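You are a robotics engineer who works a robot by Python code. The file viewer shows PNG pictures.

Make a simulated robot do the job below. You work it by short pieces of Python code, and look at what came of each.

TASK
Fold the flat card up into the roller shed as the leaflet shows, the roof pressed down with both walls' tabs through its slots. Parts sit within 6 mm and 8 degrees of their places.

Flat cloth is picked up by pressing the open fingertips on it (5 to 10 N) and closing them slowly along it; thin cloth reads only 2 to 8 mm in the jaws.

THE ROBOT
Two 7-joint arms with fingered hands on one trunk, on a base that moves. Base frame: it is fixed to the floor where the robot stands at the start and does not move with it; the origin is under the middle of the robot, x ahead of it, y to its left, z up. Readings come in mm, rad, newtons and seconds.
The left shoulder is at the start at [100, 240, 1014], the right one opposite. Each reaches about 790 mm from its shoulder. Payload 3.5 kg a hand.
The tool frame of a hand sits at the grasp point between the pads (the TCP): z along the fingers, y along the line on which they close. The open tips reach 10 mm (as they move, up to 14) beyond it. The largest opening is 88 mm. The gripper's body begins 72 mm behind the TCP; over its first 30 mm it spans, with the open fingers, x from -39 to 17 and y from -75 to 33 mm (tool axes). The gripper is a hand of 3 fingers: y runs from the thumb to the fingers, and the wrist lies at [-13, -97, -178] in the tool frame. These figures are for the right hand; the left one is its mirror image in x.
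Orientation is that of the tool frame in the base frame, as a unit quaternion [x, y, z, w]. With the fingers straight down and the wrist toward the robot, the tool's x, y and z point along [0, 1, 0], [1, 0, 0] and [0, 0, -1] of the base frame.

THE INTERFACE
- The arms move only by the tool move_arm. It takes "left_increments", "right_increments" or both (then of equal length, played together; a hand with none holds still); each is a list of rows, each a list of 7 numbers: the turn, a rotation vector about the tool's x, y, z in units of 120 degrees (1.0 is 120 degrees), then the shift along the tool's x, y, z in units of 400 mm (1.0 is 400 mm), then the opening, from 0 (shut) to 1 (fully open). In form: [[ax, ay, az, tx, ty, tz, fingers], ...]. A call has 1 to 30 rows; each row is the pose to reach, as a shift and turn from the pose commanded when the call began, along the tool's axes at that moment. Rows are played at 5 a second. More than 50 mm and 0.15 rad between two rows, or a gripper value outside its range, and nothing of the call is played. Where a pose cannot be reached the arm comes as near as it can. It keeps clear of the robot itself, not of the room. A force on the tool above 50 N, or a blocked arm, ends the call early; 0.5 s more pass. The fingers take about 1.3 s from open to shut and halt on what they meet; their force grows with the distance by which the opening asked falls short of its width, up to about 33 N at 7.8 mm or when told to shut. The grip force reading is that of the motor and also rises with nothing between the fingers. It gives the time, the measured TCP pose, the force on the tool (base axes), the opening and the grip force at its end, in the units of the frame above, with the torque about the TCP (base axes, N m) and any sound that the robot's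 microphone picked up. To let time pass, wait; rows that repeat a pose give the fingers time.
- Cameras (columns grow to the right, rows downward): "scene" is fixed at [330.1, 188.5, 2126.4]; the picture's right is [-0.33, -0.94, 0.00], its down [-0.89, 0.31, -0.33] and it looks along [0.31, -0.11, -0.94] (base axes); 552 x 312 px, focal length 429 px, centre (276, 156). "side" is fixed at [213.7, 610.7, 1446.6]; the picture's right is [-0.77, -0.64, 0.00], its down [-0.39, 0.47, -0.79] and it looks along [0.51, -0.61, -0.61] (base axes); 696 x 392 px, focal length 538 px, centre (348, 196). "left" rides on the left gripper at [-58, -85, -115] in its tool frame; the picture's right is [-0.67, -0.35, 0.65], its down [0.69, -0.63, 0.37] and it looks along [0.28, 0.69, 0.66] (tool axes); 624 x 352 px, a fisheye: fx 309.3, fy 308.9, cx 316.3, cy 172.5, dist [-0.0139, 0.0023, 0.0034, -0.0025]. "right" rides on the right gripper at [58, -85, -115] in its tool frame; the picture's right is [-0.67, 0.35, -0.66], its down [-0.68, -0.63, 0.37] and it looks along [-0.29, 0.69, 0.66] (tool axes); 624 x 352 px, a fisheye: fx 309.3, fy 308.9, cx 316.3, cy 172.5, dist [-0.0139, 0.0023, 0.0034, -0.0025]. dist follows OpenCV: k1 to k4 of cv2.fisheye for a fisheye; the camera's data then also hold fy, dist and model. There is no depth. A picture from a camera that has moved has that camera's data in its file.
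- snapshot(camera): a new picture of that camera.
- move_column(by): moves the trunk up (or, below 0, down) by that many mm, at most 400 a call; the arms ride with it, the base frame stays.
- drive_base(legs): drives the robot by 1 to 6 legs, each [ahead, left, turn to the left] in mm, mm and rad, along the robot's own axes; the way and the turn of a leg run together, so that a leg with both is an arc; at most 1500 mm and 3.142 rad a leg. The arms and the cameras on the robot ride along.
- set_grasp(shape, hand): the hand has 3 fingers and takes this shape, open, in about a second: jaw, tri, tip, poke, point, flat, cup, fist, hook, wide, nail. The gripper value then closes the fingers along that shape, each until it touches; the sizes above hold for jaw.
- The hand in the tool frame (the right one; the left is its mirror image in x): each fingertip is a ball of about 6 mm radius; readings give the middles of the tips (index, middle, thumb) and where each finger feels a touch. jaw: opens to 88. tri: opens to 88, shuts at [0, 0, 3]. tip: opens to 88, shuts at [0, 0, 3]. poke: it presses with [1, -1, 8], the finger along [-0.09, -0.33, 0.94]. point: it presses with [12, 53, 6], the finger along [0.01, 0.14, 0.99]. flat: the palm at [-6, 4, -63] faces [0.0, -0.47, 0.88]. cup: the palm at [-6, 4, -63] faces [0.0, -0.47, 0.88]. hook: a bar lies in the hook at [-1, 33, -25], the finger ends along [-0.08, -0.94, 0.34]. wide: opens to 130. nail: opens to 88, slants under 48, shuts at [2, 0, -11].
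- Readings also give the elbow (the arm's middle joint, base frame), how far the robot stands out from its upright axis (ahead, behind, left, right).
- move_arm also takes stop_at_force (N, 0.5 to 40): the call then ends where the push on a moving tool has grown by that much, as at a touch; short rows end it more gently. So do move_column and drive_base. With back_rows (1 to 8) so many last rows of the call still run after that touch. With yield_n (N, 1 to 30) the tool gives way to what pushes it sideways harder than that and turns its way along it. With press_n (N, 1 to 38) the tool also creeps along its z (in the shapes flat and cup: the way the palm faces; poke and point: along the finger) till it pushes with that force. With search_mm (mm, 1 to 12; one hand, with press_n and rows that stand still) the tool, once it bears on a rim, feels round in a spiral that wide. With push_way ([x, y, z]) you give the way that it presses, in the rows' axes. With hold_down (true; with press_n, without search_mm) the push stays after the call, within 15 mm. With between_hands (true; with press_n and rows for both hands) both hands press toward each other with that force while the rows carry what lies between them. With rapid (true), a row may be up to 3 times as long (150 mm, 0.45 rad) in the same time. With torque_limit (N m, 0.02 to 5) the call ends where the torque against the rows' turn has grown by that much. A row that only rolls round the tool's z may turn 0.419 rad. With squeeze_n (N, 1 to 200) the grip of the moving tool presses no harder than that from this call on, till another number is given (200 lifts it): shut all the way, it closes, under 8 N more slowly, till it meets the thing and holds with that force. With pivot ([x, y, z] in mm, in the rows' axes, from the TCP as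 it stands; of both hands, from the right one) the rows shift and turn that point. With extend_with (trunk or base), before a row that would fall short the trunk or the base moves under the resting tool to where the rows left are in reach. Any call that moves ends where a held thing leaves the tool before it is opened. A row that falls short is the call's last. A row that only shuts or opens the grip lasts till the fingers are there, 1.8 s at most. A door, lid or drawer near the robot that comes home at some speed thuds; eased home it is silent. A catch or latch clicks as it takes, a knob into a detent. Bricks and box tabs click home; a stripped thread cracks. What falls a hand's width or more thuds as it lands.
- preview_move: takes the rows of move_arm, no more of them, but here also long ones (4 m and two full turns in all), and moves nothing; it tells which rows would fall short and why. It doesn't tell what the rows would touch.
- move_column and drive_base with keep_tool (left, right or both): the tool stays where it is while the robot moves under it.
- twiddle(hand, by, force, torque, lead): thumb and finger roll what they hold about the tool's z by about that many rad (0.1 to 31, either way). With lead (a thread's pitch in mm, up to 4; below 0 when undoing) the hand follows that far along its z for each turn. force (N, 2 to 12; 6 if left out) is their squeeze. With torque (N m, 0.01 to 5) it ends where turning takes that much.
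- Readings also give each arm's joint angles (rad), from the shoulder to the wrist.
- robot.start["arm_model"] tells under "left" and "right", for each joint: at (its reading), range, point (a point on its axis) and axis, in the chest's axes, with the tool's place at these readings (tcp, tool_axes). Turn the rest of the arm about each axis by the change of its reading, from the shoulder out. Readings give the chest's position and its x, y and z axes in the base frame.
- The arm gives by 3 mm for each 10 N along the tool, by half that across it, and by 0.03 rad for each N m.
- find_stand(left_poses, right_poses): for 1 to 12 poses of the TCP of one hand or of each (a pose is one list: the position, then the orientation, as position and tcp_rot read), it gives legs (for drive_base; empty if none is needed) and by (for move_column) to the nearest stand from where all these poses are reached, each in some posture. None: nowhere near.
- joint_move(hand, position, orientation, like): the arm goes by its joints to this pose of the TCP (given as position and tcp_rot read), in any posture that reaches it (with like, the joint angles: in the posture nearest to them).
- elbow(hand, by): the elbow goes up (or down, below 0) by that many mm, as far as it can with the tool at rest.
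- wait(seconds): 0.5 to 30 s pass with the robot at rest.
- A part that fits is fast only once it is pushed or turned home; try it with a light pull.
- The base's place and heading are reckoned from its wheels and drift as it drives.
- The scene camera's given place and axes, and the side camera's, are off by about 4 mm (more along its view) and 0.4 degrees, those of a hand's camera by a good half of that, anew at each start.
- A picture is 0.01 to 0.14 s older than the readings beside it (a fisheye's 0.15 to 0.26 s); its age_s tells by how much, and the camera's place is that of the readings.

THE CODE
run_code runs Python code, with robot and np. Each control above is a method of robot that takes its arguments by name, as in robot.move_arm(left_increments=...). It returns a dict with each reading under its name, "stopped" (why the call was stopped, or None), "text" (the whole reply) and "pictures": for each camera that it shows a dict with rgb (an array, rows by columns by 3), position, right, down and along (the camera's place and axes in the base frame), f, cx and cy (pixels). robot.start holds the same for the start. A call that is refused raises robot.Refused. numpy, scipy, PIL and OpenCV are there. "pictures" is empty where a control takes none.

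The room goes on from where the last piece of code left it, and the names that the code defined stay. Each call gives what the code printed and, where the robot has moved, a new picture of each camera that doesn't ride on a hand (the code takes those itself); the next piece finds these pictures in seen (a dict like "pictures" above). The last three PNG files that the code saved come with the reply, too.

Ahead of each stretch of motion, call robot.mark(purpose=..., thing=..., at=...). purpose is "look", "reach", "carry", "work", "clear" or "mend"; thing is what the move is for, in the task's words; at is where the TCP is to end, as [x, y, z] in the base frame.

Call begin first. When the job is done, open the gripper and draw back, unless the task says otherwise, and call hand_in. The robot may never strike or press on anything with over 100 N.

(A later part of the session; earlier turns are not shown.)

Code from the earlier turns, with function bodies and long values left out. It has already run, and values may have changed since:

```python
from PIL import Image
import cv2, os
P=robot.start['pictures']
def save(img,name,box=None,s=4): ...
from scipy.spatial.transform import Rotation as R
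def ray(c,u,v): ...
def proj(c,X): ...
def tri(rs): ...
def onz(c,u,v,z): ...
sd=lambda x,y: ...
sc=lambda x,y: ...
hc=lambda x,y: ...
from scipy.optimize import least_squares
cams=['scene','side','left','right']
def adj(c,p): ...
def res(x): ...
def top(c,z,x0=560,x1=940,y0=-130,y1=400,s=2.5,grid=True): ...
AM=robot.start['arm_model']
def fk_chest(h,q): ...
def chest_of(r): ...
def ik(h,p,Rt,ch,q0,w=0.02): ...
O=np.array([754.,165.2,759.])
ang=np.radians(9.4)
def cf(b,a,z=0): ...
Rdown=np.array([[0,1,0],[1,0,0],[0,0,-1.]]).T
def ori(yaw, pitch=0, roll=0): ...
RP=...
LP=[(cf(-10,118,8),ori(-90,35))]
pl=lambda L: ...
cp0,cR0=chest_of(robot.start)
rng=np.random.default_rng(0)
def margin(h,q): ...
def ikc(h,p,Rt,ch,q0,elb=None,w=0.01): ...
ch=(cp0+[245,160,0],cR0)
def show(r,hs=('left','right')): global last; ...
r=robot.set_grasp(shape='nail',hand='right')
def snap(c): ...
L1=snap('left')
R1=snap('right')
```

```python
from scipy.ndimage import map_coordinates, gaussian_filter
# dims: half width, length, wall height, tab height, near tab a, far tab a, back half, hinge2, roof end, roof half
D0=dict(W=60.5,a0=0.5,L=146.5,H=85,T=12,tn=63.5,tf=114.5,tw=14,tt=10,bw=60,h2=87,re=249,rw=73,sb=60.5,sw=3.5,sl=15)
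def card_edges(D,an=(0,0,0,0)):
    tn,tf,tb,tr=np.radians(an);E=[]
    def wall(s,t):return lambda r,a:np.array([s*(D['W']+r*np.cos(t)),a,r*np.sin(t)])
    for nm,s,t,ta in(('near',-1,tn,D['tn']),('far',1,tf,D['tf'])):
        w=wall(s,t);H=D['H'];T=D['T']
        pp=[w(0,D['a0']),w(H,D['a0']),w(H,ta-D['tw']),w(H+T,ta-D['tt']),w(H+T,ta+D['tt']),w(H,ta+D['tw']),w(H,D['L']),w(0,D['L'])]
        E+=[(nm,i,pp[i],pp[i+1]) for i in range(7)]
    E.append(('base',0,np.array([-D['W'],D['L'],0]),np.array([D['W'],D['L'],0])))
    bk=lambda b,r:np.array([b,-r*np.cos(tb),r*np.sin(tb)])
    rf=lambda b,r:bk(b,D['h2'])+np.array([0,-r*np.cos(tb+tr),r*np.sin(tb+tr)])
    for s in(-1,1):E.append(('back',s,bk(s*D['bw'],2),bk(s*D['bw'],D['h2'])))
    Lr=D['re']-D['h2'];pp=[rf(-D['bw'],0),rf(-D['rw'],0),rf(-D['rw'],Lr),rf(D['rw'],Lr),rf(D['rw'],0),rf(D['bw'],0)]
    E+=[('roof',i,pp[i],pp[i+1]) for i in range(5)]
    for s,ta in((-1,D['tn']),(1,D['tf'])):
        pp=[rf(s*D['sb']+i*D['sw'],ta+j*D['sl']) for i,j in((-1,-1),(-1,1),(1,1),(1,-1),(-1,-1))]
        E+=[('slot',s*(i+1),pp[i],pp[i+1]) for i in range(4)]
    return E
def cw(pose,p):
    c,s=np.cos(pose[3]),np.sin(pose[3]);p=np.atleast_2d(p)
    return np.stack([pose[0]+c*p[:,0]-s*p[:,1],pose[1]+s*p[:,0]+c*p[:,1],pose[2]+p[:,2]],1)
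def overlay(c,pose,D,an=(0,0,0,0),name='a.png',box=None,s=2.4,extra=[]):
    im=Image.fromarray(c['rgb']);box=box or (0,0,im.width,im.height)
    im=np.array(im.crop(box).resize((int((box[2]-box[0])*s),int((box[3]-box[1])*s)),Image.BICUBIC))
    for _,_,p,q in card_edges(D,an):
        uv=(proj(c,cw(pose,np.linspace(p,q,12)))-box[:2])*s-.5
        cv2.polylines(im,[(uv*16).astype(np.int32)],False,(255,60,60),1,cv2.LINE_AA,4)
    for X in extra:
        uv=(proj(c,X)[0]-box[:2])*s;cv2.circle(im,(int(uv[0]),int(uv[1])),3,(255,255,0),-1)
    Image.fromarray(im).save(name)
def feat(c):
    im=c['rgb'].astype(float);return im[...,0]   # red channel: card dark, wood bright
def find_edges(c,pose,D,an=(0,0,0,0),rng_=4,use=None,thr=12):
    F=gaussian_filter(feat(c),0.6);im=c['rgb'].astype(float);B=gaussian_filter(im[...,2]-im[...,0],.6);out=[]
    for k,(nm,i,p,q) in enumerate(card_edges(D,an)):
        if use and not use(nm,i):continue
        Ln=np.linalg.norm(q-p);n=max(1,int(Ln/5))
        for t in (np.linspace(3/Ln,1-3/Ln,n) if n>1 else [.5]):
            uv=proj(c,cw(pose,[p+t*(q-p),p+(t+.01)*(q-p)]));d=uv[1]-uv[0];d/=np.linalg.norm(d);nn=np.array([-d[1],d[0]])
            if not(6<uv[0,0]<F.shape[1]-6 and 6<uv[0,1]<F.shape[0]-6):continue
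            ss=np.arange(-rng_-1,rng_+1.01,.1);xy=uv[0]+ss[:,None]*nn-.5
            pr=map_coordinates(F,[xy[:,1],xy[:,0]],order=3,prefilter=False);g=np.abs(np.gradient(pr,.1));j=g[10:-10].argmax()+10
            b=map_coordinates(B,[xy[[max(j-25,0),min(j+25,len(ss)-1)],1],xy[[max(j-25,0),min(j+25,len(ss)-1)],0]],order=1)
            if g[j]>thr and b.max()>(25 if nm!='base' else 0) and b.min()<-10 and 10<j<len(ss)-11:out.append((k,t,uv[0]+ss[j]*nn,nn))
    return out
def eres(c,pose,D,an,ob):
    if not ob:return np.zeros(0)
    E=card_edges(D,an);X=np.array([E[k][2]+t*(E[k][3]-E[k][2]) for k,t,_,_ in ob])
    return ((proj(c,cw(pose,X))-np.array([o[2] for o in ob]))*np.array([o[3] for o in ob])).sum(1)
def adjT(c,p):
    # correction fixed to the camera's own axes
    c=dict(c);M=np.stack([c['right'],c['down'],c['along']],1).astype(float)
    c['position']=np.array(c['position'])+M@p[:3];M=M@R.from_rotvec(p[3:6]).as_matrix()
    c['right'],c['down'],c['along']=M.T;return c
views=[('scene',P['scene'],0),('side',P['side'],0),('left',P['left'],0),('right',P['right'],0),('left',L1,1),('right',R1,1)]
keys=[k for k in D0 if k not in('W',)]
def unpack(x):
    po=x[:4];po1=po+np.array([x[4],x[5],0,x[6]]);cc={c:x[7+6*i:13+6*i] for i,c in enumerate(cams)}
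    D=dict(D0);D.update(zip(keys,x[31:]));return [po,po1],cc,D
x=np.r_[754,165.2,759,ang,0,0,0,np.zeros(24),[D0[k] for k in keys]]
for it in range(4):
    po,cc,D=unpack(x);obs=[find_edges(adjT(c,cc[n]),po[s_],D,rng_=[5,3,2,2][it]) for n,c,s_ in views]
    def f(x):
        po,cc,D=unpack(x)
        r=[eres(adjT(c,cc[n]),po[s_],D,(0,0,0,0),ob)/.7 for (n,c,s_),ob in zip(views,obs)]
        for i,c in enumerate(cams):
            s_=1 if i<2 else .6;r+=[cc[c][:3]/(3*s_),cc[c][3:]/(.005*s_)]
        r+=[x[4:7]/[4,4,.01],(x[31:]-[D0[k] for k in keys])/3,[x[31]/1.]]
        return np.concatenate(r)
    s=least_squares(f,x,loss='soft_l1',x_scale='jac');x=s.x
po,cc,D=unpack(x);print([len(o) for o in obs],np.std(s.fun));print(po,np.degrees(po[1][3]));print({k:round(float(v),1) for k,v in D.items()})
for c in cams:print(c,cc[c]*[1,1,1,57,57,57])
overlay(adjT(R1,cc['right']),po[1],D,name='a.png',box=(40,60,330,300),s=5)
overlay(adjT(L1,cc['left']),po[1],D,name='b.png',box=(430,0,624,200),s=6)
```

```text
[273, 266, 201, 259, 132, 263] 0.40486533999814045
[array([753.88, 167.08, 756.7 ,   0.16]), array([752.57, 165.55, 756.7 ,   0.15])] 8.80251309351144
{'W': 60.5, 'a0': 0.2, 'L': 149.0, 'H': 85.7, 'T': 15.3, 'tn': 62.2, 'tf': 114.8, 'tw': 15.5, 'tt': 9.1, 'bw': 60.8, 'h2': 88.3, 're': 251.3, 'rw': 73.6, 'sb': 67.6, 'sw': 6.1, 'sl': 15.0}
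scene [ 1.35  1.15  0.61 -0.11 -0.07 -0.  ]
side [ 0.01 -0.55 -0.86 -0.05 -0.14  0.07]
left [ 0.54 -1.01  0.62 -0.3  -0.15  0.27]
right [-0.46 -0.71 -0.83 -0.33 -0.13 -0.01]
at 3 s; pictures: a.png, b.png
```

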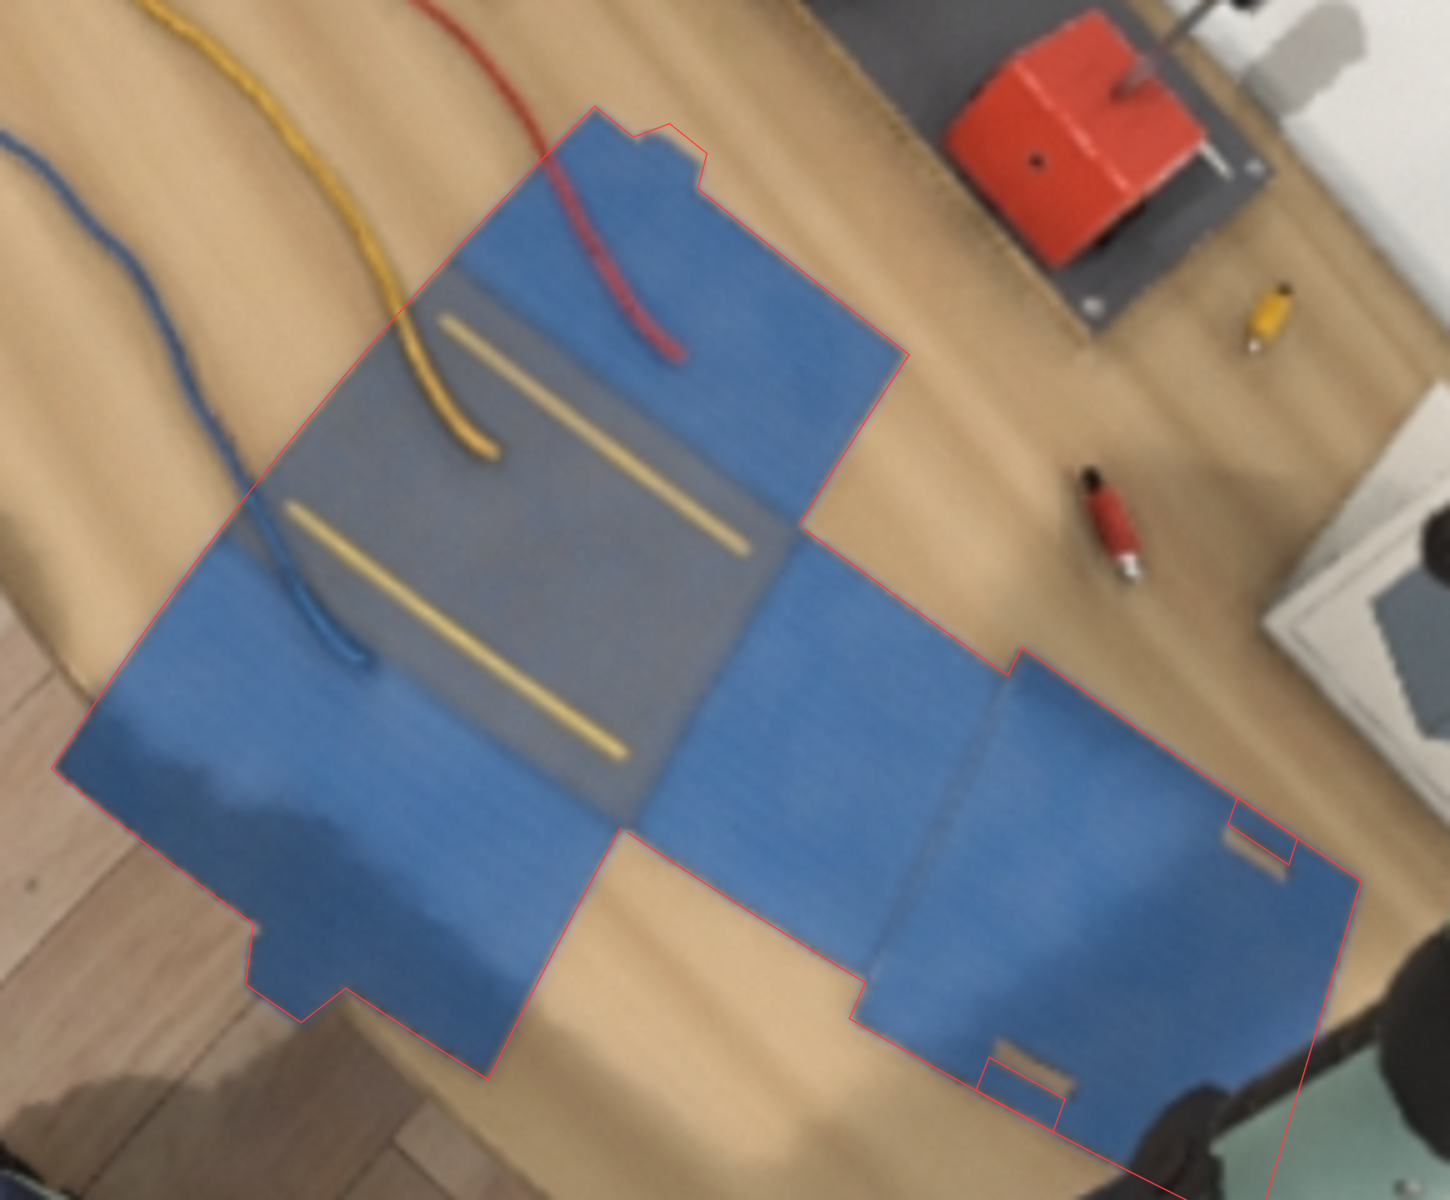

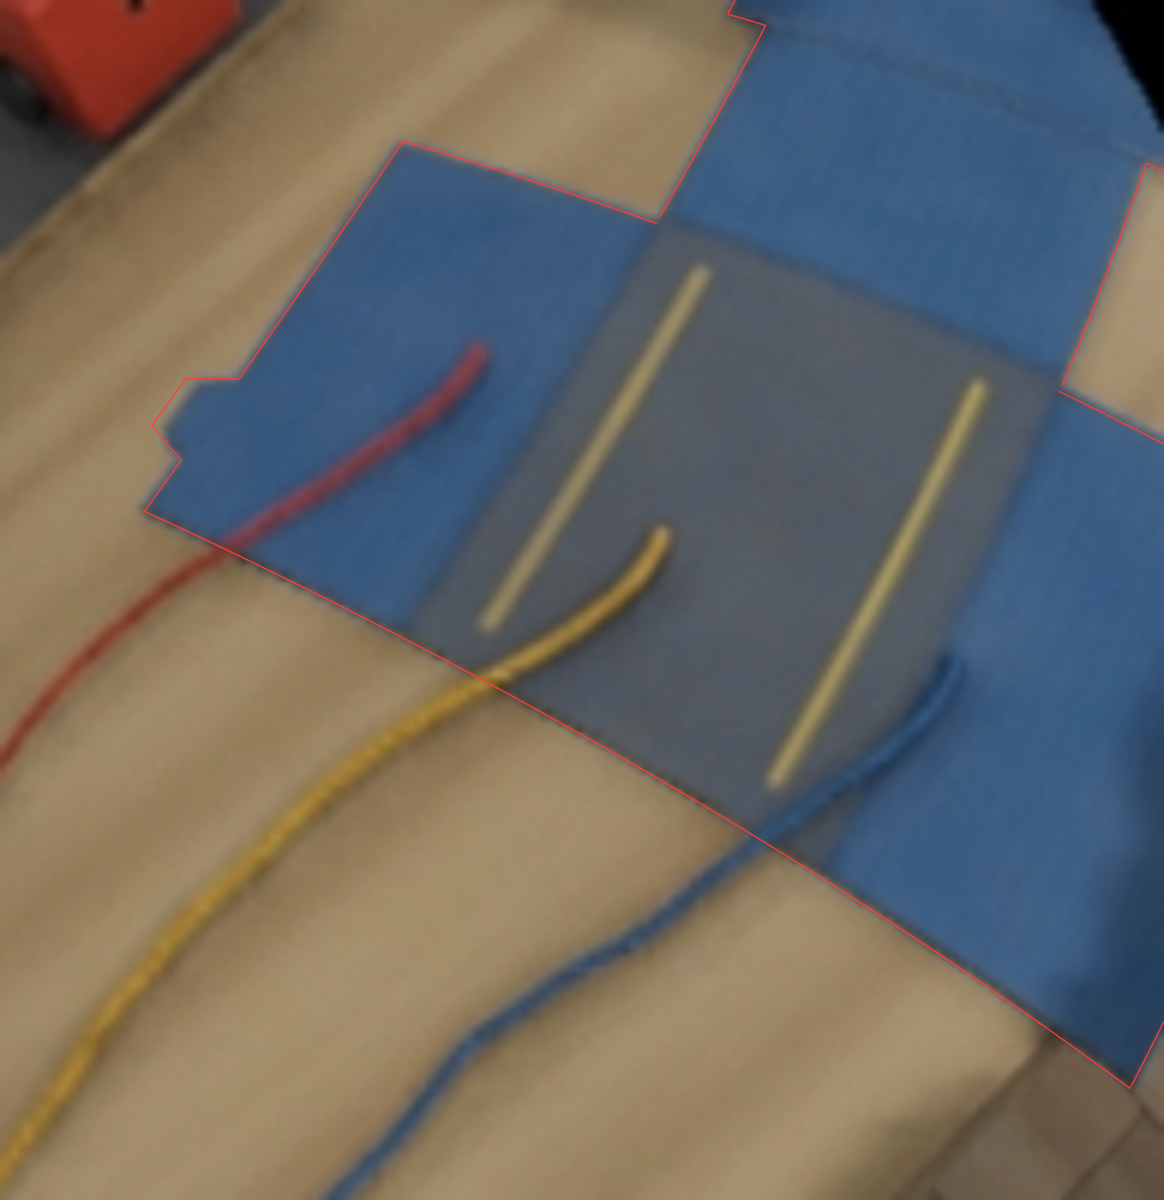

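```python
D0=dict(W=60.5,a0=0.2,L=149,H=85.7,Tn=15.3,Tf=11.5,tn=62.2,tf=114.8,tw=15,tt=9.5,bw=60.8,h2=88.3,re=251.3,rw=73.6,sb=59,sw=3.5,sl=15,sn=62.2,sf=114.8)
def card_edges(D,an=(0,0,0,0)):
    tn,tf,tb,tr=np.radians(an);E=[]
    def wall(s,t):return lambda r,a:np.array([s*(D['W']+r*np.cos(t)),a,r*np.sin(t)])
    for nm,s,t,ta,T in(('near',-1,tn,D['tn'],D['Tn']),('far',1,tf,D['tf'],D['Tf'])):
        w=wall(s,t);H=D['H']
        pp=[w(0,D['a0']),w(H,D['a0']),w(H,ta-D['tw']),w(H+T,ta-D['tt']),w(H+T,ta+D['tt']),w(H,ta+D['tw']),w(H,D['L']),w(0,D['L'])]
        E+=[(nm,i,pp[i],pp[i+1]) for i in range(7)]
    E.append(('base',0,np.array([-D['W'],D['L'],0]),np.array([D['W'],D['L'],0])))
    bk=lambda b,r:np.array([b,-r*np.cos(tb),r*np.sin(tb)])
    rf=lambda b,r:bk(b,D['h2'])+np.array([0,-r*np.cos(tb+tr),r*np.sin(tb+tr)])
    for s in(-1,1):E.append(('back',s,bk(s*D['bw'],2),bk(s*D['bw'],D['h2'])))
    Lr=D['re']-D['h2'];pp=[rf(-D['bw'],0),rf(-D['rw'],0),rf(-D['rw'],Lr),rf(D['rw'],Lr),rf(D['rw'],0),rf(D['bw'],0)]
    E+=[('roof',i,pp[i],pp[i+1]) for i in range(5)]
    for s,ta in((-1,D['sn']),(1,D['sf'])):
        pp=[rf(s*D['sb']+i*D['sw'],ta+j*D['sl']) for i,j in((-1,-1),(-1,1),(1,1),(1,-1),(-1,-1))]
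        E+=[('slot',s*(i+1),pp[i],pp[i+1]) for i in range(4)]
    return E
keys=[k for k in D0 if k not in('W',)]
x=np.r_[x[:31],[D0[k] for k in keys]]
for it in range(3):
    po,cc,D=unpack(x);obs=[find_edges(adjT(c,cc[n]),po[s_],D,rng_=1.3,thr=8) for n,c,s_ in views]
    s=least_squares(f,x,loss='soft_l1',x_scale='jac');x=s.x
po,cc,D=unpack(x);print([len(o) for o in obs],np.std(s.fun));print(po,np.degrees(po[1][3]));print({k:round(float(v),1) for k,v in D.items()})
overlay(adjT(R1,cc['right']),po[1],D,name='a.png',box=(40,60,330,300),s=5)
save(R1['rgb'],'b.png',(40,170,200,290),9)
save(P['side']['rgb'],'c.png',(230,290,350,375),12)
# table plane by wood grain: left/right/side photo-consistency
def ncc_z(ca,cb,box,zs):
    out=[]
    for z in zs:
        A=top(ca,z,*box,s=1,grid=False).astype(float).mean(2);B=top(cb,z,*box,s=1,grid=False).astype(float).mean(2)
        A=gaussian_filter(A,1.5)-gaussian_filter(A,8);B=gaussian_filter(B,1.5)-gaussian_filter(B,8)
        out.append((A*B).sum()/np.sqrt((A*A).sum()*(B*B).sum()))
    return np.array(out)
zs=np.arange(746,764,1.)
for a_,b_ in(('side','scene'),('right','scene')):
    for box in((640,700,-120,40),(740,900,-220,-120)):
        n_=ncc_z(adjT(P[a_],cc[a_]),adjT(P[b_],cc[b_]),box,zs);print(a_,b_,box,zs[n_.argmax()],n_.max().round(2))
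```

```text
[267, 270, 201, 250, 130, 278] 0.3404943820222291
[array([754.59, 166.83, 756.07,   0.16]), array([752.96, 165.12, 756.07,   0.15])] 8.75956174563928
{'W': 60.5, 'a0': 0.1, 'L': 149.1, 'H': 85.9, 'Tn': 16.1, 'Tf': 10.2, 'tn': 62.1, 'tf': 114.7, 'tw': 15.7, 'tt': 9.5, 'bw': 60.9, 'h2': 88.6, 're': 251.8, 'rw': 73.7, 'sb': 58.0, 'sw': 3.6, 'sl': 15.1, 'sn': 62.5, 'sf': 114.7}
side scene (640, 700, -120, 40) 763.0 0.5
side scene (740, 900, -220, -120) 754.0 0.92
right scene (640, 700, -120, 40) 756.0 0.95
right scene (740, 900, -220, -120) 754.0 0.1
at 3 s; pictures: a.png, b.png, c.png
```

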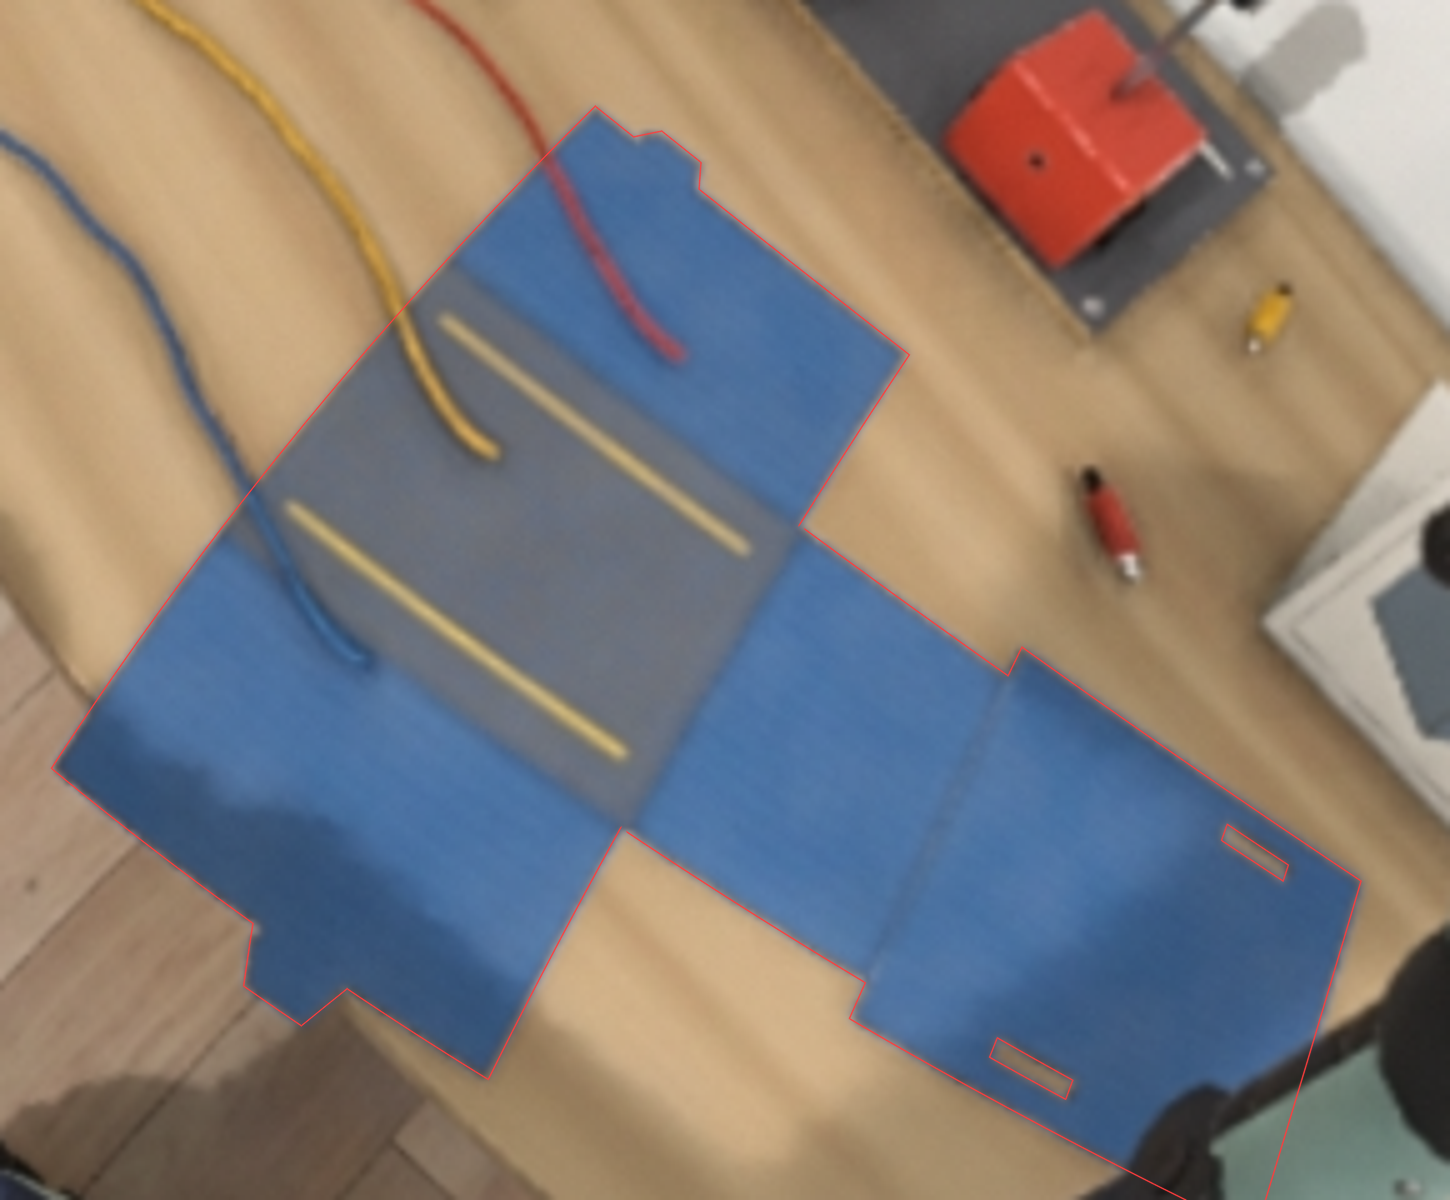

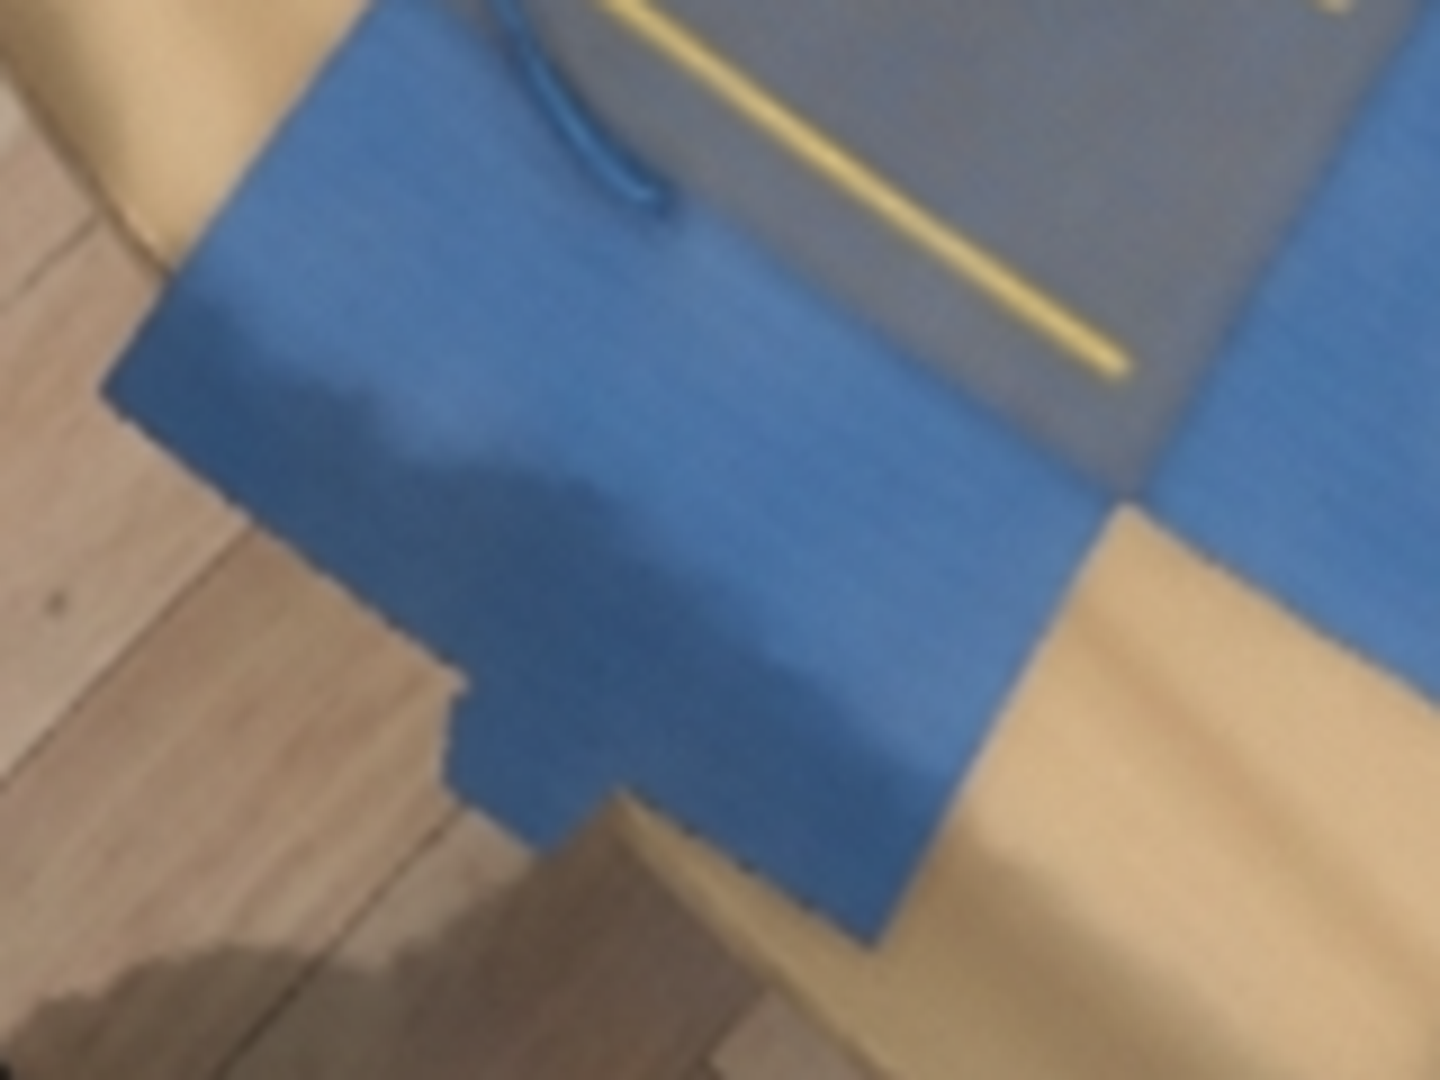

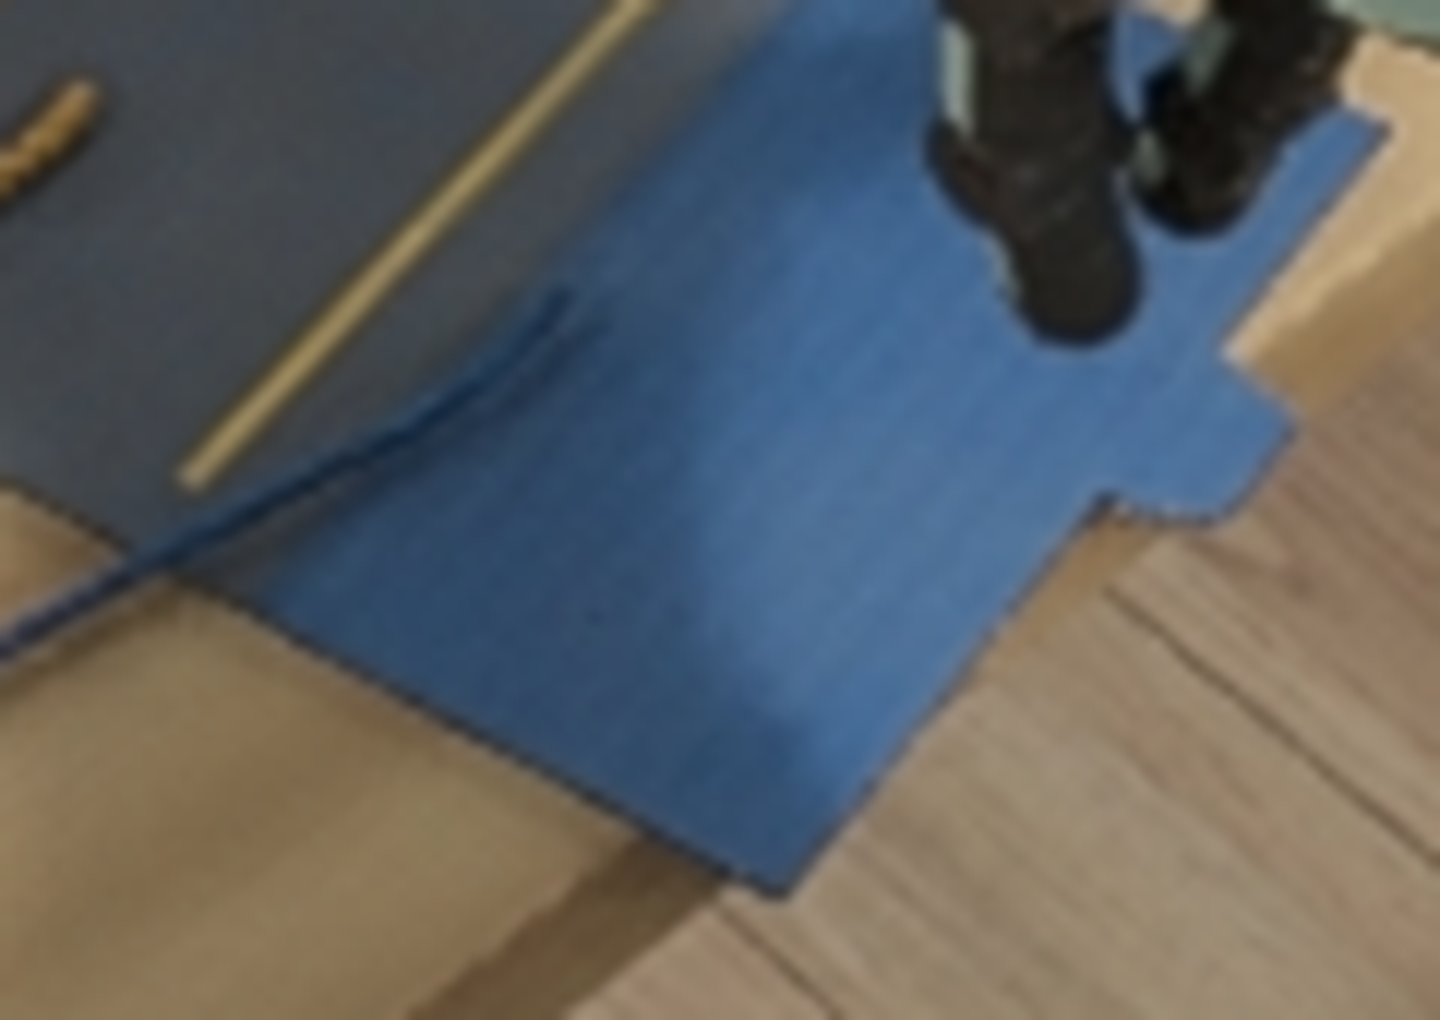

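```python
from scipy.spatial.transform import Slerp
from scipy.interpolate import PchipInterpolator
pose=po[1].copy();O=pose[:3].copy();ang=pose[3]
def cur(h,r=None):
    r=r or last;return np.array(r[h+'_position'],float),R.from_quat(r[h+'_tcp_rot']).as_matrix()
def tocard(X):
    d=np.atleast_2d(X)-O;c,s=np.cos(ang),np.sin(ang);return np.stack([c*d[:,0]+s*d[:,1],-s*d[:,0]+c*d[:,1],d[:,2]],1).squeeze()
def torows(h,path,base=None):
    p0,R0=base or cur(h)
    return [list(map(float,list(R.from_matrix(R0.T@m).as_rotvec()/(2*np.pi/3))+list(R0.T@(p-p0)/400)+[g])) for p,m,g in path]
def spline(h,wps,g0,n=None,v=40,w=.125,base=None,ease=True):
    p0,R0=base or cur(h);ps=np.array([p0]+[a[0] for a in wps]);Rs=R.from_matrix([R0]+[a[1] for a in wps]);gs=[g0]+[a[2] for a in wps]
    d=[max(np.linalg.norm(ps[i+1]-ps[i])/v,(Rs[i].inv()*Rs[i+1]).magnitude()/w,1e-3) for i in range(len(wps))];t=np.r_[0,np.cumsum(d)]
    n=n or int(np.ceil(t[-1]))+(2 if ease else 0)
    if ease and n>=4:
        sp=np.ones(n);sp[0]=.45;sp[-1]=.35;sp[-2]=.75
    else: sp=np.ones(n)
    u=np.minimum(np.cumsum(sp)/sp.sum()*t[-1],t[-1])
    Pp=PchipInterpolator(t,ps)(u);Rr=Slerp(t,Rs)(u).as_matrix();G=np.interp(u,t,gs)
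    return list(zip(Pp,Rr,G))
def prev(h,path):
    return robot.preview_move(**{h+'_increments':torows(h,path)})['text']
HOLD=(cf(-4,110,12),ori(-90,35),0)
print(prev('left',spline('left',[(cf(-4,190,110),ori(-80,30),0),HOLD],1)))
for yw,pt,rl in[(20,15,30),(35,15,20),(20,15,0),(10,20,40)]:
    o=ori(yw,pt,rl)
    pa=[(cf(-170,50,120),o,.45),(cf(-145,62,-10),o,.45),(cf(-110,62,60),o,.45),(cf(-50,55,85),o,.45),(cf(0,50,70),o,.45),(cf(0,40,130),ori(15,0),.45),(cf(125,30,60),ori(10,-8),.45),(cf(125,30,5),ori(10,-8),.45),(cf(20,30,80),ori(10,0),.45),(cf(0,-100,130),ori(50,10),.45),(cf(0,-230,5),ori(90,10),.45),(cf(0,-160,175),ori(90,10),.45),(cf(0,20,245),ori(90,10),.45),(cf(0,100,100),ori(70,10),.45)]
    print(yw,pt,rl,prev('right',pa))
```

```text
every row is in reach
left fingertips at the last pose, as now bent (base frame): [[734.0, 231.0, 796.0], [748.0, 232.0, 796.0], [726.0, 313.0, 740.0]]
20 15 30 right hand would fall short: row 1, 2, 3, 4, 5, 6, 10, 11, 12, 13, 14 (row 1: the arm would meet the robot's body; short by 221.0 mm and 0.803 rad; another posture of the arm reaches the last pose; with extend_with the robot looks for a place from which the rows are in reach)
right fingertips at the last pose, as now bent (base frame): [[746.0, 310.0, 864.0], [742.0, 252.0, 892.0], [727.0, 214.0, 847.0]]
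35 15 20 right hand would fall short: row 1, 2, 3, 4, 5, 6, 10, 11, 12, 13, 14 (row 1: the arm would meet the robot's body; short by 219.0 mm and 0.908 rad; another posture of the arm reaches the last pose; with extend_with the robot looks for a place from which the rows are in reach)
right fingertips at the last pose, as now bent (base frame): [[746.0, 310.0, 864.0], [742.0, 252.0, 892.0], [727.0, 214.0, 847.0]]
20 15 0 right hand would fall short: row 1, 2, 3, 4, 5, 6, 10, 11, 12, 13, 14 (row 1: the arm would meet the robot's body; short by 221.0 mm and 0.559 rad; another posture of the arm reaches the last pose; with extend_with the robot looks for a place from which the rows are in reach)
right fingertips at the last pose, as now bent (base frame): [[746.0, 310.0, 864.0], [742.0, 252.0, 892.0], [727.0, 214.0, 847.0]]
10 20 40 right hand would fall short: row 1, 2, 3, 4, 5, 6, 10, 11, 12, 13, 14 (row 1: the arm would meet the robot's body; short by 221.0 mm and 0.89 rad; another posture of the arm reaches the last pose; with extend_with the robot looks for a place from which the rows are in reach)
right fingertips at the last pose, as now bent (base frame): [[746.0, 310.0, 864.0], [742.0, 252.0, 892.0], [727.0, 214.0, 847.0]]
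at 3 s; pictures: scene, side
```

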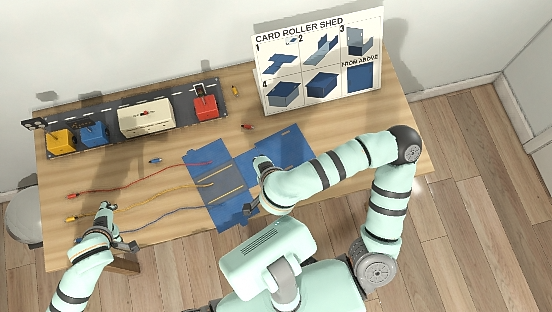

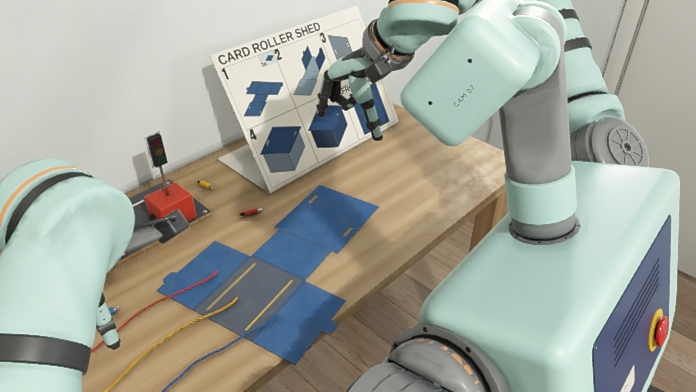

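```python
def pv(h,path):
    t=prev(h,path).split('\n')[0];return t[:210]
for yw,pt,rl in[(0,0,0),(30,0,0),(45,10,0),(60,15,0),(75,20,0),(90,20,0),(30,0,30),(0,0,45),(0,10,60),(45,10,30)]:
    o=ori(yw,pt,rl)
    pa=spline('right',[(cf(-140,40,110),o,.45),(cf(-145,62,-10),o,.45)],1,v=48,w=.145,ease=False)
    print(yw,pt,rl,len(pa),pv('right',pa))
```

```text
0 0 0 8 right hand would fall short: row 1, 2, 3, 4, 5, 6, 7, 8 (row 1: the arm would meet the robot's body; short by 40.0 mm and 0.035 rad; another posture of the arm reaches the last pose; with extend_with the robot 
30 0 0 8 right hand would fall short: row 1, 2, 3, 4, 5, 6, 7, 8 (row 1: the arm would meet the robot's body; short by 39.0 mm and 0.122 rad; another posture of the arm reaches the last pose; with extend_with the robot 
45 10 0 10 right hand would fall short: row 1, 2, 3, 4, 5, 6, 7, 8, 9, 10 (row 1: the arm would meet the robot's body; short by 21.0 mm and 0.122 rad; another posture of the arm reaches the last pose; with extend_with the
60 15 0 12 right hand would fall short: row 1, 2, 3, 4, 5, 6, 7, 8, 9, 10, 11, 12 (row 1: the arm would meet the robot's body; short by 10.0 mm and 0.105 rad; another posture of the arm reaches the last pose; with extend_
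75 20 0 13 every row is in reach
90 20 0 15 right hand would fall short: row 11, 12, 13, 14 (row 11: joint 7 at its end (1 is at the shoulder); short by 23.0 mm and 0.122 rad; another posture of the arm reaches the last pose; with extend_with the robot l
30 0 30 9 every row is in reach
0 0 45 9 right hand would fall short: row 1, 2, 3, 4, 5, 6, 7, 8, 9 (row 1: the arm would meet the robot's body; short by 29.0 mm and 0.122 rad; another posture of the arm reaches the last pose; with extend_with the rob
0 10 60 11 right hand would fall short: row 1, 2, 3, 4, 5, 6, 7, 8, 9, 10, 11 (row 1: the arm would meet the robot's body; short by 14.0 mm and 0.105 rad; another posture of the arm reaches the last pose; with extend_with
45 10 30 11 every row is in reach
at 3 s; pictures: scene, side
```

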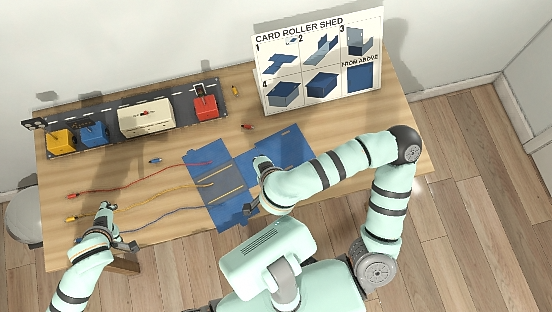

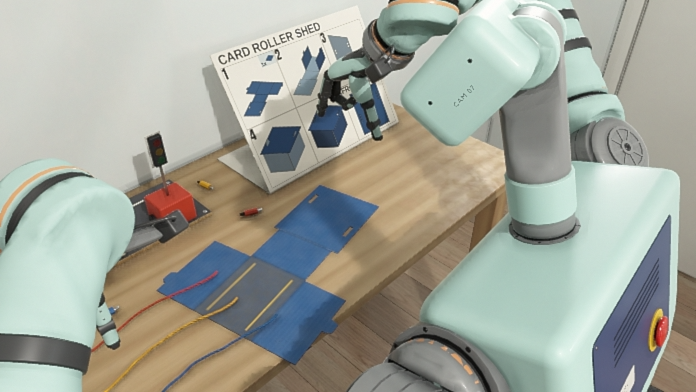

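```python
for yw,pt,rl in[(20,15,30),(30,10,25),(15,15,20),(0,10,30),(20,15,0)]:
    o=ori(yw,pt,rl)
    pa=[(np.array([650,110,1040.]),ori(0,0,5),.45),(cf(-110,20,200),ori(yw*.7,pt*.3,rl*.7),.45),(cf(-150,50,80),o,.45),(cf(-145,62,-10),o,.45),(cf(-110,62,60),o,.45),(cf(-50,55,85),o,.45),(cf(0,50,70),o,.45),(cf(0,40,130),ori(15,0,10),.45),(cf(125,30,60),ori(10,-8),.45),(cf(125,30,5),ori(10,-8),.45),(cf(20,30,80),ori(10,0),.45),(cf(20,20,130),ori(10,0),.45),(cf(0,-100,130),ori(50,10),.45),(cf(0,-230,50),ori(90,10),.45),(cf(0,-230,5),ori(90,10),.45),(cf(0,-160,175),ori(90,10),.45),(cf(0,20,245),ori(90,10),.45),(cf(0,100,100),ori(70,10),.45)]
    print(yw,pt,rl,pv('right',pa))
    print('   ',pv('right',spline('right',pa[:7],1,v=46,w=.14,ease=False)))
```

```text
20 15 30 right hand would fall short: row 3, 4, 5, 6, 13, 14, 15, 16, 17, 18 (row 3: joint 4, 5 at its end (1 is at the shoulder); short by 63.0 mm and 0.122 rad; another posture of the arm reaches the last pose; with e
    right hand would fall short: row 6, 7, 8, 9, 10, 11, 12 (row 6: joint 4, 5 at its end (1 is at the shoulder); short by 9.0 mm and 0.017 rad; another posture of the arm reaches the last pose; with extend_with th
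30 10 25 right hand would fall short: row 4, 13, 14, 15, 16, 17, 18 (row 4: joint 5 at its end (1 is at the shoulder); short by 44.0 mm and 0.0 rad; another posture of the arm reaches the last pose; with extend_with the
    right hand would fall short: row 9, 10 (row 9: joint 5 at its end (1 is at the shoulder); short by 35.0 mm and 0.0 rad; another posture of the arm reaches the last pose; with extend_with the robot looks for a p
15 15 20 right hand would fall short: row 3, 4, 5, 6, 7, 13, 14, 15, 16, 17, 18 (row 3: joint 4, 5 at its end (1 is at the shoulder); short by 75.0 mm and 0.122 rad; another posture of the arm reaches the last pose; wit
    right hand would fall short: row 6, 7, 8, 9, 10, 11, 12, 13 (row 6: joint 4, 5 at its end (1 is at the shoulder); short by 49.0 mm and 0.087 rad; another posture of the arm reaches the last pose; with extend_wi
0 10 30 right hand would fall short: row 3, 4, 5, 6, 7 (row 3: joint 4, 5 at its end (1 is at the shoulder); short by 87.0 mm and 0.14 rad; another posture of the arm reaches the last pose; with extend_with the robot l
    right hand would fall short: row 5, 6, 7, 8, 9, 10, 11, 12, 13 (row 5: joint 4, 5 at its end (1 is at the shoulder); short by 13.0 mm and 0.017 rad; another posture of the arm reaches the last pose; with extend
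20 15 0 right hand would fall short: row 3, 4, 5, 6, 7 (row 3: joint 4, 5 at its end (1 is at the shoulder); short by 32.0 mm and 0.052 rad; another posture of the arm reaches the last pose; with extend_with the robot 
    right hand would fall short: row 7, 8, 9, 10, 11, 12, 13 (row 7: joint 4, 5 at its end (1 is at the shoulder); short by 47.0 mm and 0.052 rad; another posture of the arm reaches the last pose; with extend_with
at 3 s; pictures: scene, side
```

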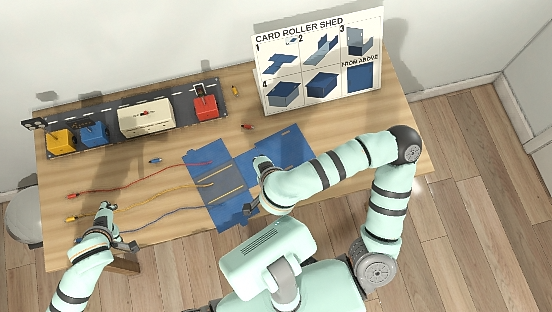

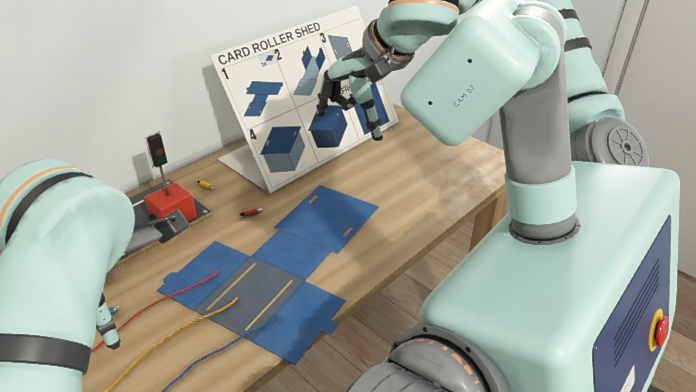

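```python
ch=chest_of(last)
o=ori(45,15,5)
seq=[(cf(-150,45,90),o),(cf(-145,75,-8),o),(cf(-110,70,60),o),(cf(-50,60,85),o),(cf(0,55,70),o),(cf(0,40,130),ori(25,5,0)),(cf(125,30,60),ori(10,-8)),(cf(125,30,5),ori(10,-8)),(cf(20,30,80),ori(10,0)),(cf(0,-100,130),ori(50,10)),(cf(0,-230,5),ori(90,10)),(cf(0,-160,175),ori(90,10)),(cf(0,20,245),ori(90,10)),(cf(0,100,100),ori(70,10))]
q=np.array([1.6,.6,-1.67,2.3,.9,-1.5,2.0]);Q=[]
for p,m in seq:
    q,e,ea,js=ikc('right',p,m,ch,q);Q.append(q);print(q,round(e+ea,1),round(margin('right',q),2),js[3].round(),js[5].round())
q0=np.array(last['right_joint angles'])
for t in np.linspace(0,1,9):
    p,m,js=fk_chest('right',q0+(Q[0]-q0)*t);print((ch[1]@p+ch[0]).round(),(ch[1]@js[5]+ch[0]).round(),(ch[1]@js[3]+ch[0]).round())
```

```text
[ 0.95  0.51 -0.67  2.49  1.24 -1.83  1.18] 0.4 0.02 [ 542. -165.  811.] [539.  58. 991.]
[ 0.5   0.18 -0.66  2.3   0.85 -1.68  0.6 ] 0.2 0.21 [ 408. -101.  721.] [539.  88. 893.]
[ 0.71  0.09 -0.51  2.29  1.1  -1.97  0.76] 0.2 0.23 [469. -65. 743.] [574.  89. 961.]
[ 0.88  0.1  -0.38  2.11  1.21 -1.95  0.7 ] 0.1 0.41 [514. -58. 770.] [635.  88. 986.]
[ 0.93  0.1  -0.32  1.91  1.17 -1.8   0.52] 0.0 0.5 [528. -56. 781.] [685.  91. 971.]
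[ 1.18  0.1  -0.4   1.93  1.26 -2.37  1.26] 0.0 0.5 [579. -35. 835.] [ 661.  132. 1055.]
[ 1.45  0.1  -0.45  1.12  1.03 -1.89  1.06] 0.0 0.5 [616.  -9. 905.] [ 809.  179. 1006.]
[ 1.37  0.1  -0.52  1.08  0.94 -1.73  1.  ] 0.0 0.5 [606. -14. 884.] [809. 179. 951.]
[ 1.15  0.1  -0.47  1.8   1.1  -2.34  1.43] 0.0 0.5 [572. -35. 827.] [ 680.  155. 1014.]
[ 1.01  0.29  0.05  1.96  1.75 -2.33  0.58] 0.0 0.53 [ 559. -115.  812.] [ 713.  -48. 1044.]
[ 0.96  0.58  0.01  1.3   2.3  -2.37 -0.42] 0.0 0.49 [ 546. -200.  834.] [ 820. -185.  919.]
[ 1.27  0.76 -0.21  1.48  2.54 -2.23 -0.05] 0.2 0.32 [ 594. -214.  925.] [ 809. -116. 1089.]
[ 1.57  0.45 -0.36  1.46  2.29 -2.05  0.18] 0.0 0.57 [ 641. -100.  968.] [ 782.   62. 1159.]
[ 1.24  0.24 -0.51  1.67  1.55 -1.71  0.3 ] 0.0 0.64 [597. -65. 857.] [ 726.  138. 1014.]
[ 622.  119. 1083.] [ 525.  107. 1261.] [ 545. -179. 1238.]
[ 558.  191. 1030.] [ 544.  113. 1217.] [ 580. -171. 1198.]
[ 481.  248. 1041.] [ 556.  115. 1175.] [ 609. -167. 1149.]
[ 454.  282. 1102.] [ 561.  113. 1136.] [ 627. -164. 1094.]
[ 503.  294. 1151.] [ 562.  107. 1100.] [ 634. -163. 1035.]
[ 588.  289. 1133.] [ 560.   99. 1068.] [ 629. -164.  975.]
[ 647.  268. 1047.] [ 555.   87. 1040.] [ 612. -165.  915.]
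[646. 233. 936.] [ 548.   74. 1015.] [ 582. -166.  860.]
[598. 187. 846.] [539.  58. 991.] [ 542. -165.  811.]
at 3 s; pictures: none, as the robot has not moved
```

```python
def ike(h,p,Rt,ch,q0,ez,lim=False):
    cp,cR=ch;pl_=cR.T@(p-cp);Rl=cR.T@Rt
    def f(q):
        t,Rm,js=fk_chest(h,q)
        return np.r_[(t-pl_)/100,R.from_matrix(Rm@Rl.T).as_rotvec(),((cR@js[3]+cp)[2]-ez)/500]
    s=least_squares(f,q0,max_nfev=50);js=fk_chest(h,s.x)[2]@cR.T+cp
    return s.x,np.linalg.norm(s.fun[:6])*100,js
for i in(1,4,7,10,12,13):
    print('pose',i)
    for ez in(850,950,1050,1150):
        out=[]
        for qq in(Q[i],np.r_[Q[i][:4],Q[i][4]+1.8,-Q[i][5],Q[i][6]+1.8]):
            q,e,js=ike('right',*seq[i],ch,qq,ez);q[4:]=(q[4:]+np.pi)%(2*np.pi)-np.pi;out.append(q)
        print('  ',ez,out[0],out[1][4:],round(e,1),js[3].round())
```

```text
pose 1
   850 [ 1.09  0.68 -1.18  2.33  0.72 -1.29  1.27] [-3.14  1.29 -2.59] 0.0 [ 562. -195.  850.]
   950 [ 1.5   0.75 -1.57  2.33  0.55 -1.13  1.68] [ 3.08  1.13 -2.07] 0.0 [ 617. -182.  950.]
   1050 [ 1.91  0.67 -1.96  2.33  0.34 -1.05  2.18] [ 2.92  1.05 -1.53] 0.0 [ 643. -129. 1050.]
   1150 [ 2.35  0.37 -2.35  2.31  0.1  -1.1   2.92] [ 2.65  1.1  -0.82] 0.0 [ 620.  -11. 1150.]
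pose 4
   850 [ 1.14  0.5  -0.68  1.92  1.23 -1.38  0.72] [-2.7   1.38  3.08] 0.0 [ 582. -149.  850.]
   950 [ 1.45  0.76 -1.09  1.93  1.18 -0.98  0.91] [-2.48  0.98 -2.75] 0.0 [ 615. -187.  950.]
   1050 [ 1.82  0.85 -1.55  1.94  1.01 -0.63  1.18] [-2.45  0.63 -2.28] 0.0 [ 628. -180. 1050.]
   1150 [ 2.24  0.75 -2.08  1.93  0.34 -0.34  2.03] [-2.98  0.34 -1.28] 0.0 [ 620. -125. 1150.]
pose 7
   850 [ 1.29 -0.2  -0.01  1.08  0.48 -1.8   0.72] [2.5  1.8  2.74] 0.8 [568.  48. 859.]
   950 [ 1.6   0.33 -1.08  1.09  1.32 -1.45  1.17] [-2.66  1.45 -2.8 ] 0.0 [638. -52. 950.]
   1050 [ 1.97  0.38 -1.79  1.09  1.73 -0.97  1.2 ] [-1.92  0.97 -2.46] 0.0 [ 646.  -37. 1050.]
   1150 [ 2.37  0.05 -2.72  1.11  2.99 -0.38  0.47] [-0.35  0.38 -2.86] 2.0 [ 601.   68. 1121.]
pose 10
   850 [ 0.97  0.69 -0.14  1.3   2.32 -2.17 -0.54] [-2.34  2.17  1.08] 0.0 [ 544. -224.  850.]
   950 [ 1.21  1.08 -0.9   1.31  2.62 -1.55 -0.98] [-1.43  1.55  1.26] 0.0 [ 551. -282.  950.]
   1050 [ 1.74  1.16 -1.83  1.32 -3.13 -1.23 -1.45] [-0.67  1.23  1.01] 0.0 [ 577. -266. 1050.]
   1150 [ 2.22  0.7  -2.99  1.32 -1.93 -1.39 -2.1 ] [0.42 1.39 0.25] 1.8 [ 625. -137. 1130.]
pose 12
   850 [1.49 0.01 0.16 1.51 2.63 3.13 0.96] [2.63 3.13 0.96] 5.1 [617.   5. 918.]
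   950 [ 1.53  0.33 -0.22  1.46  2.27 -2.26  0.3 ] [-2.49  2.26  1.82] 0.0 [638. -73. 950.]
   1050 [ 1.78  0.76 -0.87  1.47  2.48 -1.52 -0.16] [-1.56  1.52  2.09] 0.0 [ 635. -160. 1050.]
   1150 [ 2.17  0.9  -1.53  1.48  2.89 -1.15 -0.59] [-0.88  1.15  1.93] 0.0 [ 608. -167. 1150.]
pose 13
   850 [ 1.22  0.2  -0.47  1.67  1.54 -1.76  0.3 ] [-2.69  1.76  2.35] 0.0 [592. -57. 850.]
   950 [ 1.51  0.56 -0.95  1.68  1.67 -1.18  0.28] [-2.11  1.18  2.77] 0.0 [ 633. -127.  950.]
   1050 [ 1.85  0.7  -1.42  1.69  1.82 -0.72  0.18] [-1.69  0.72  2.95] 0.0 [ 641. -135. 1050.]
   1150 [ 2.25  0.66 -1.95  1.69  2.42 -0.27 -0.35] [-0.85  0.27  2.66] 0.0 [ 625.  -95. 1150.]
at 3 s; pictures: none, as the robot has not moved
```

```python
oN=ori(45,15,5);pH=cf(-125,50,95)
q,e,js=ike('right',pH,oN,ch,Q[1],980);print(q,e,js[3])
robot.mark(purpose='reach',thing='near wall of the card',at=list(map(float,pH)))
try:
    r=robot.joint_move(hand='right',position=list(map(float,pH)),orientation=list(map(float,R.from_matrix(oN).as_quat())),like=list(map(float,q)));show(r)
    R2=snap('right');overlay(adjT(R2,cc['right']),pose,D,name='a.png')
except robot.Refused as e:print('refused',e)
```

```text
[ 1.5   0.89 -1.17  2.43  1.05 -1.22  1.43] 1.4793553283238436e-11 [ 607.48 -216.59  980.  ]
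t 7.5 stopped None
  left [ 639.3  508.7 1031.3] F [ 0.1 -0.3 -0.3] T [ 0.01 -0.01  0.  ] w 87.7 0.0 q [ 0.09  1.7   0.94  2.21  2.29 -1.94  1.39] elb [ 366.  699. 1068.]
  right [622.8 195.3 851.4] F [0.3 0.1 0.3] T [-0.05  0.    0.  ] w 82.9 0.1 q [ 1.49  0.89 -1.16  2.44  1.05 -1.24  1.43] elb [ 605. -218.  976.]
at 8 s; pictures: scene, side, a.png
```

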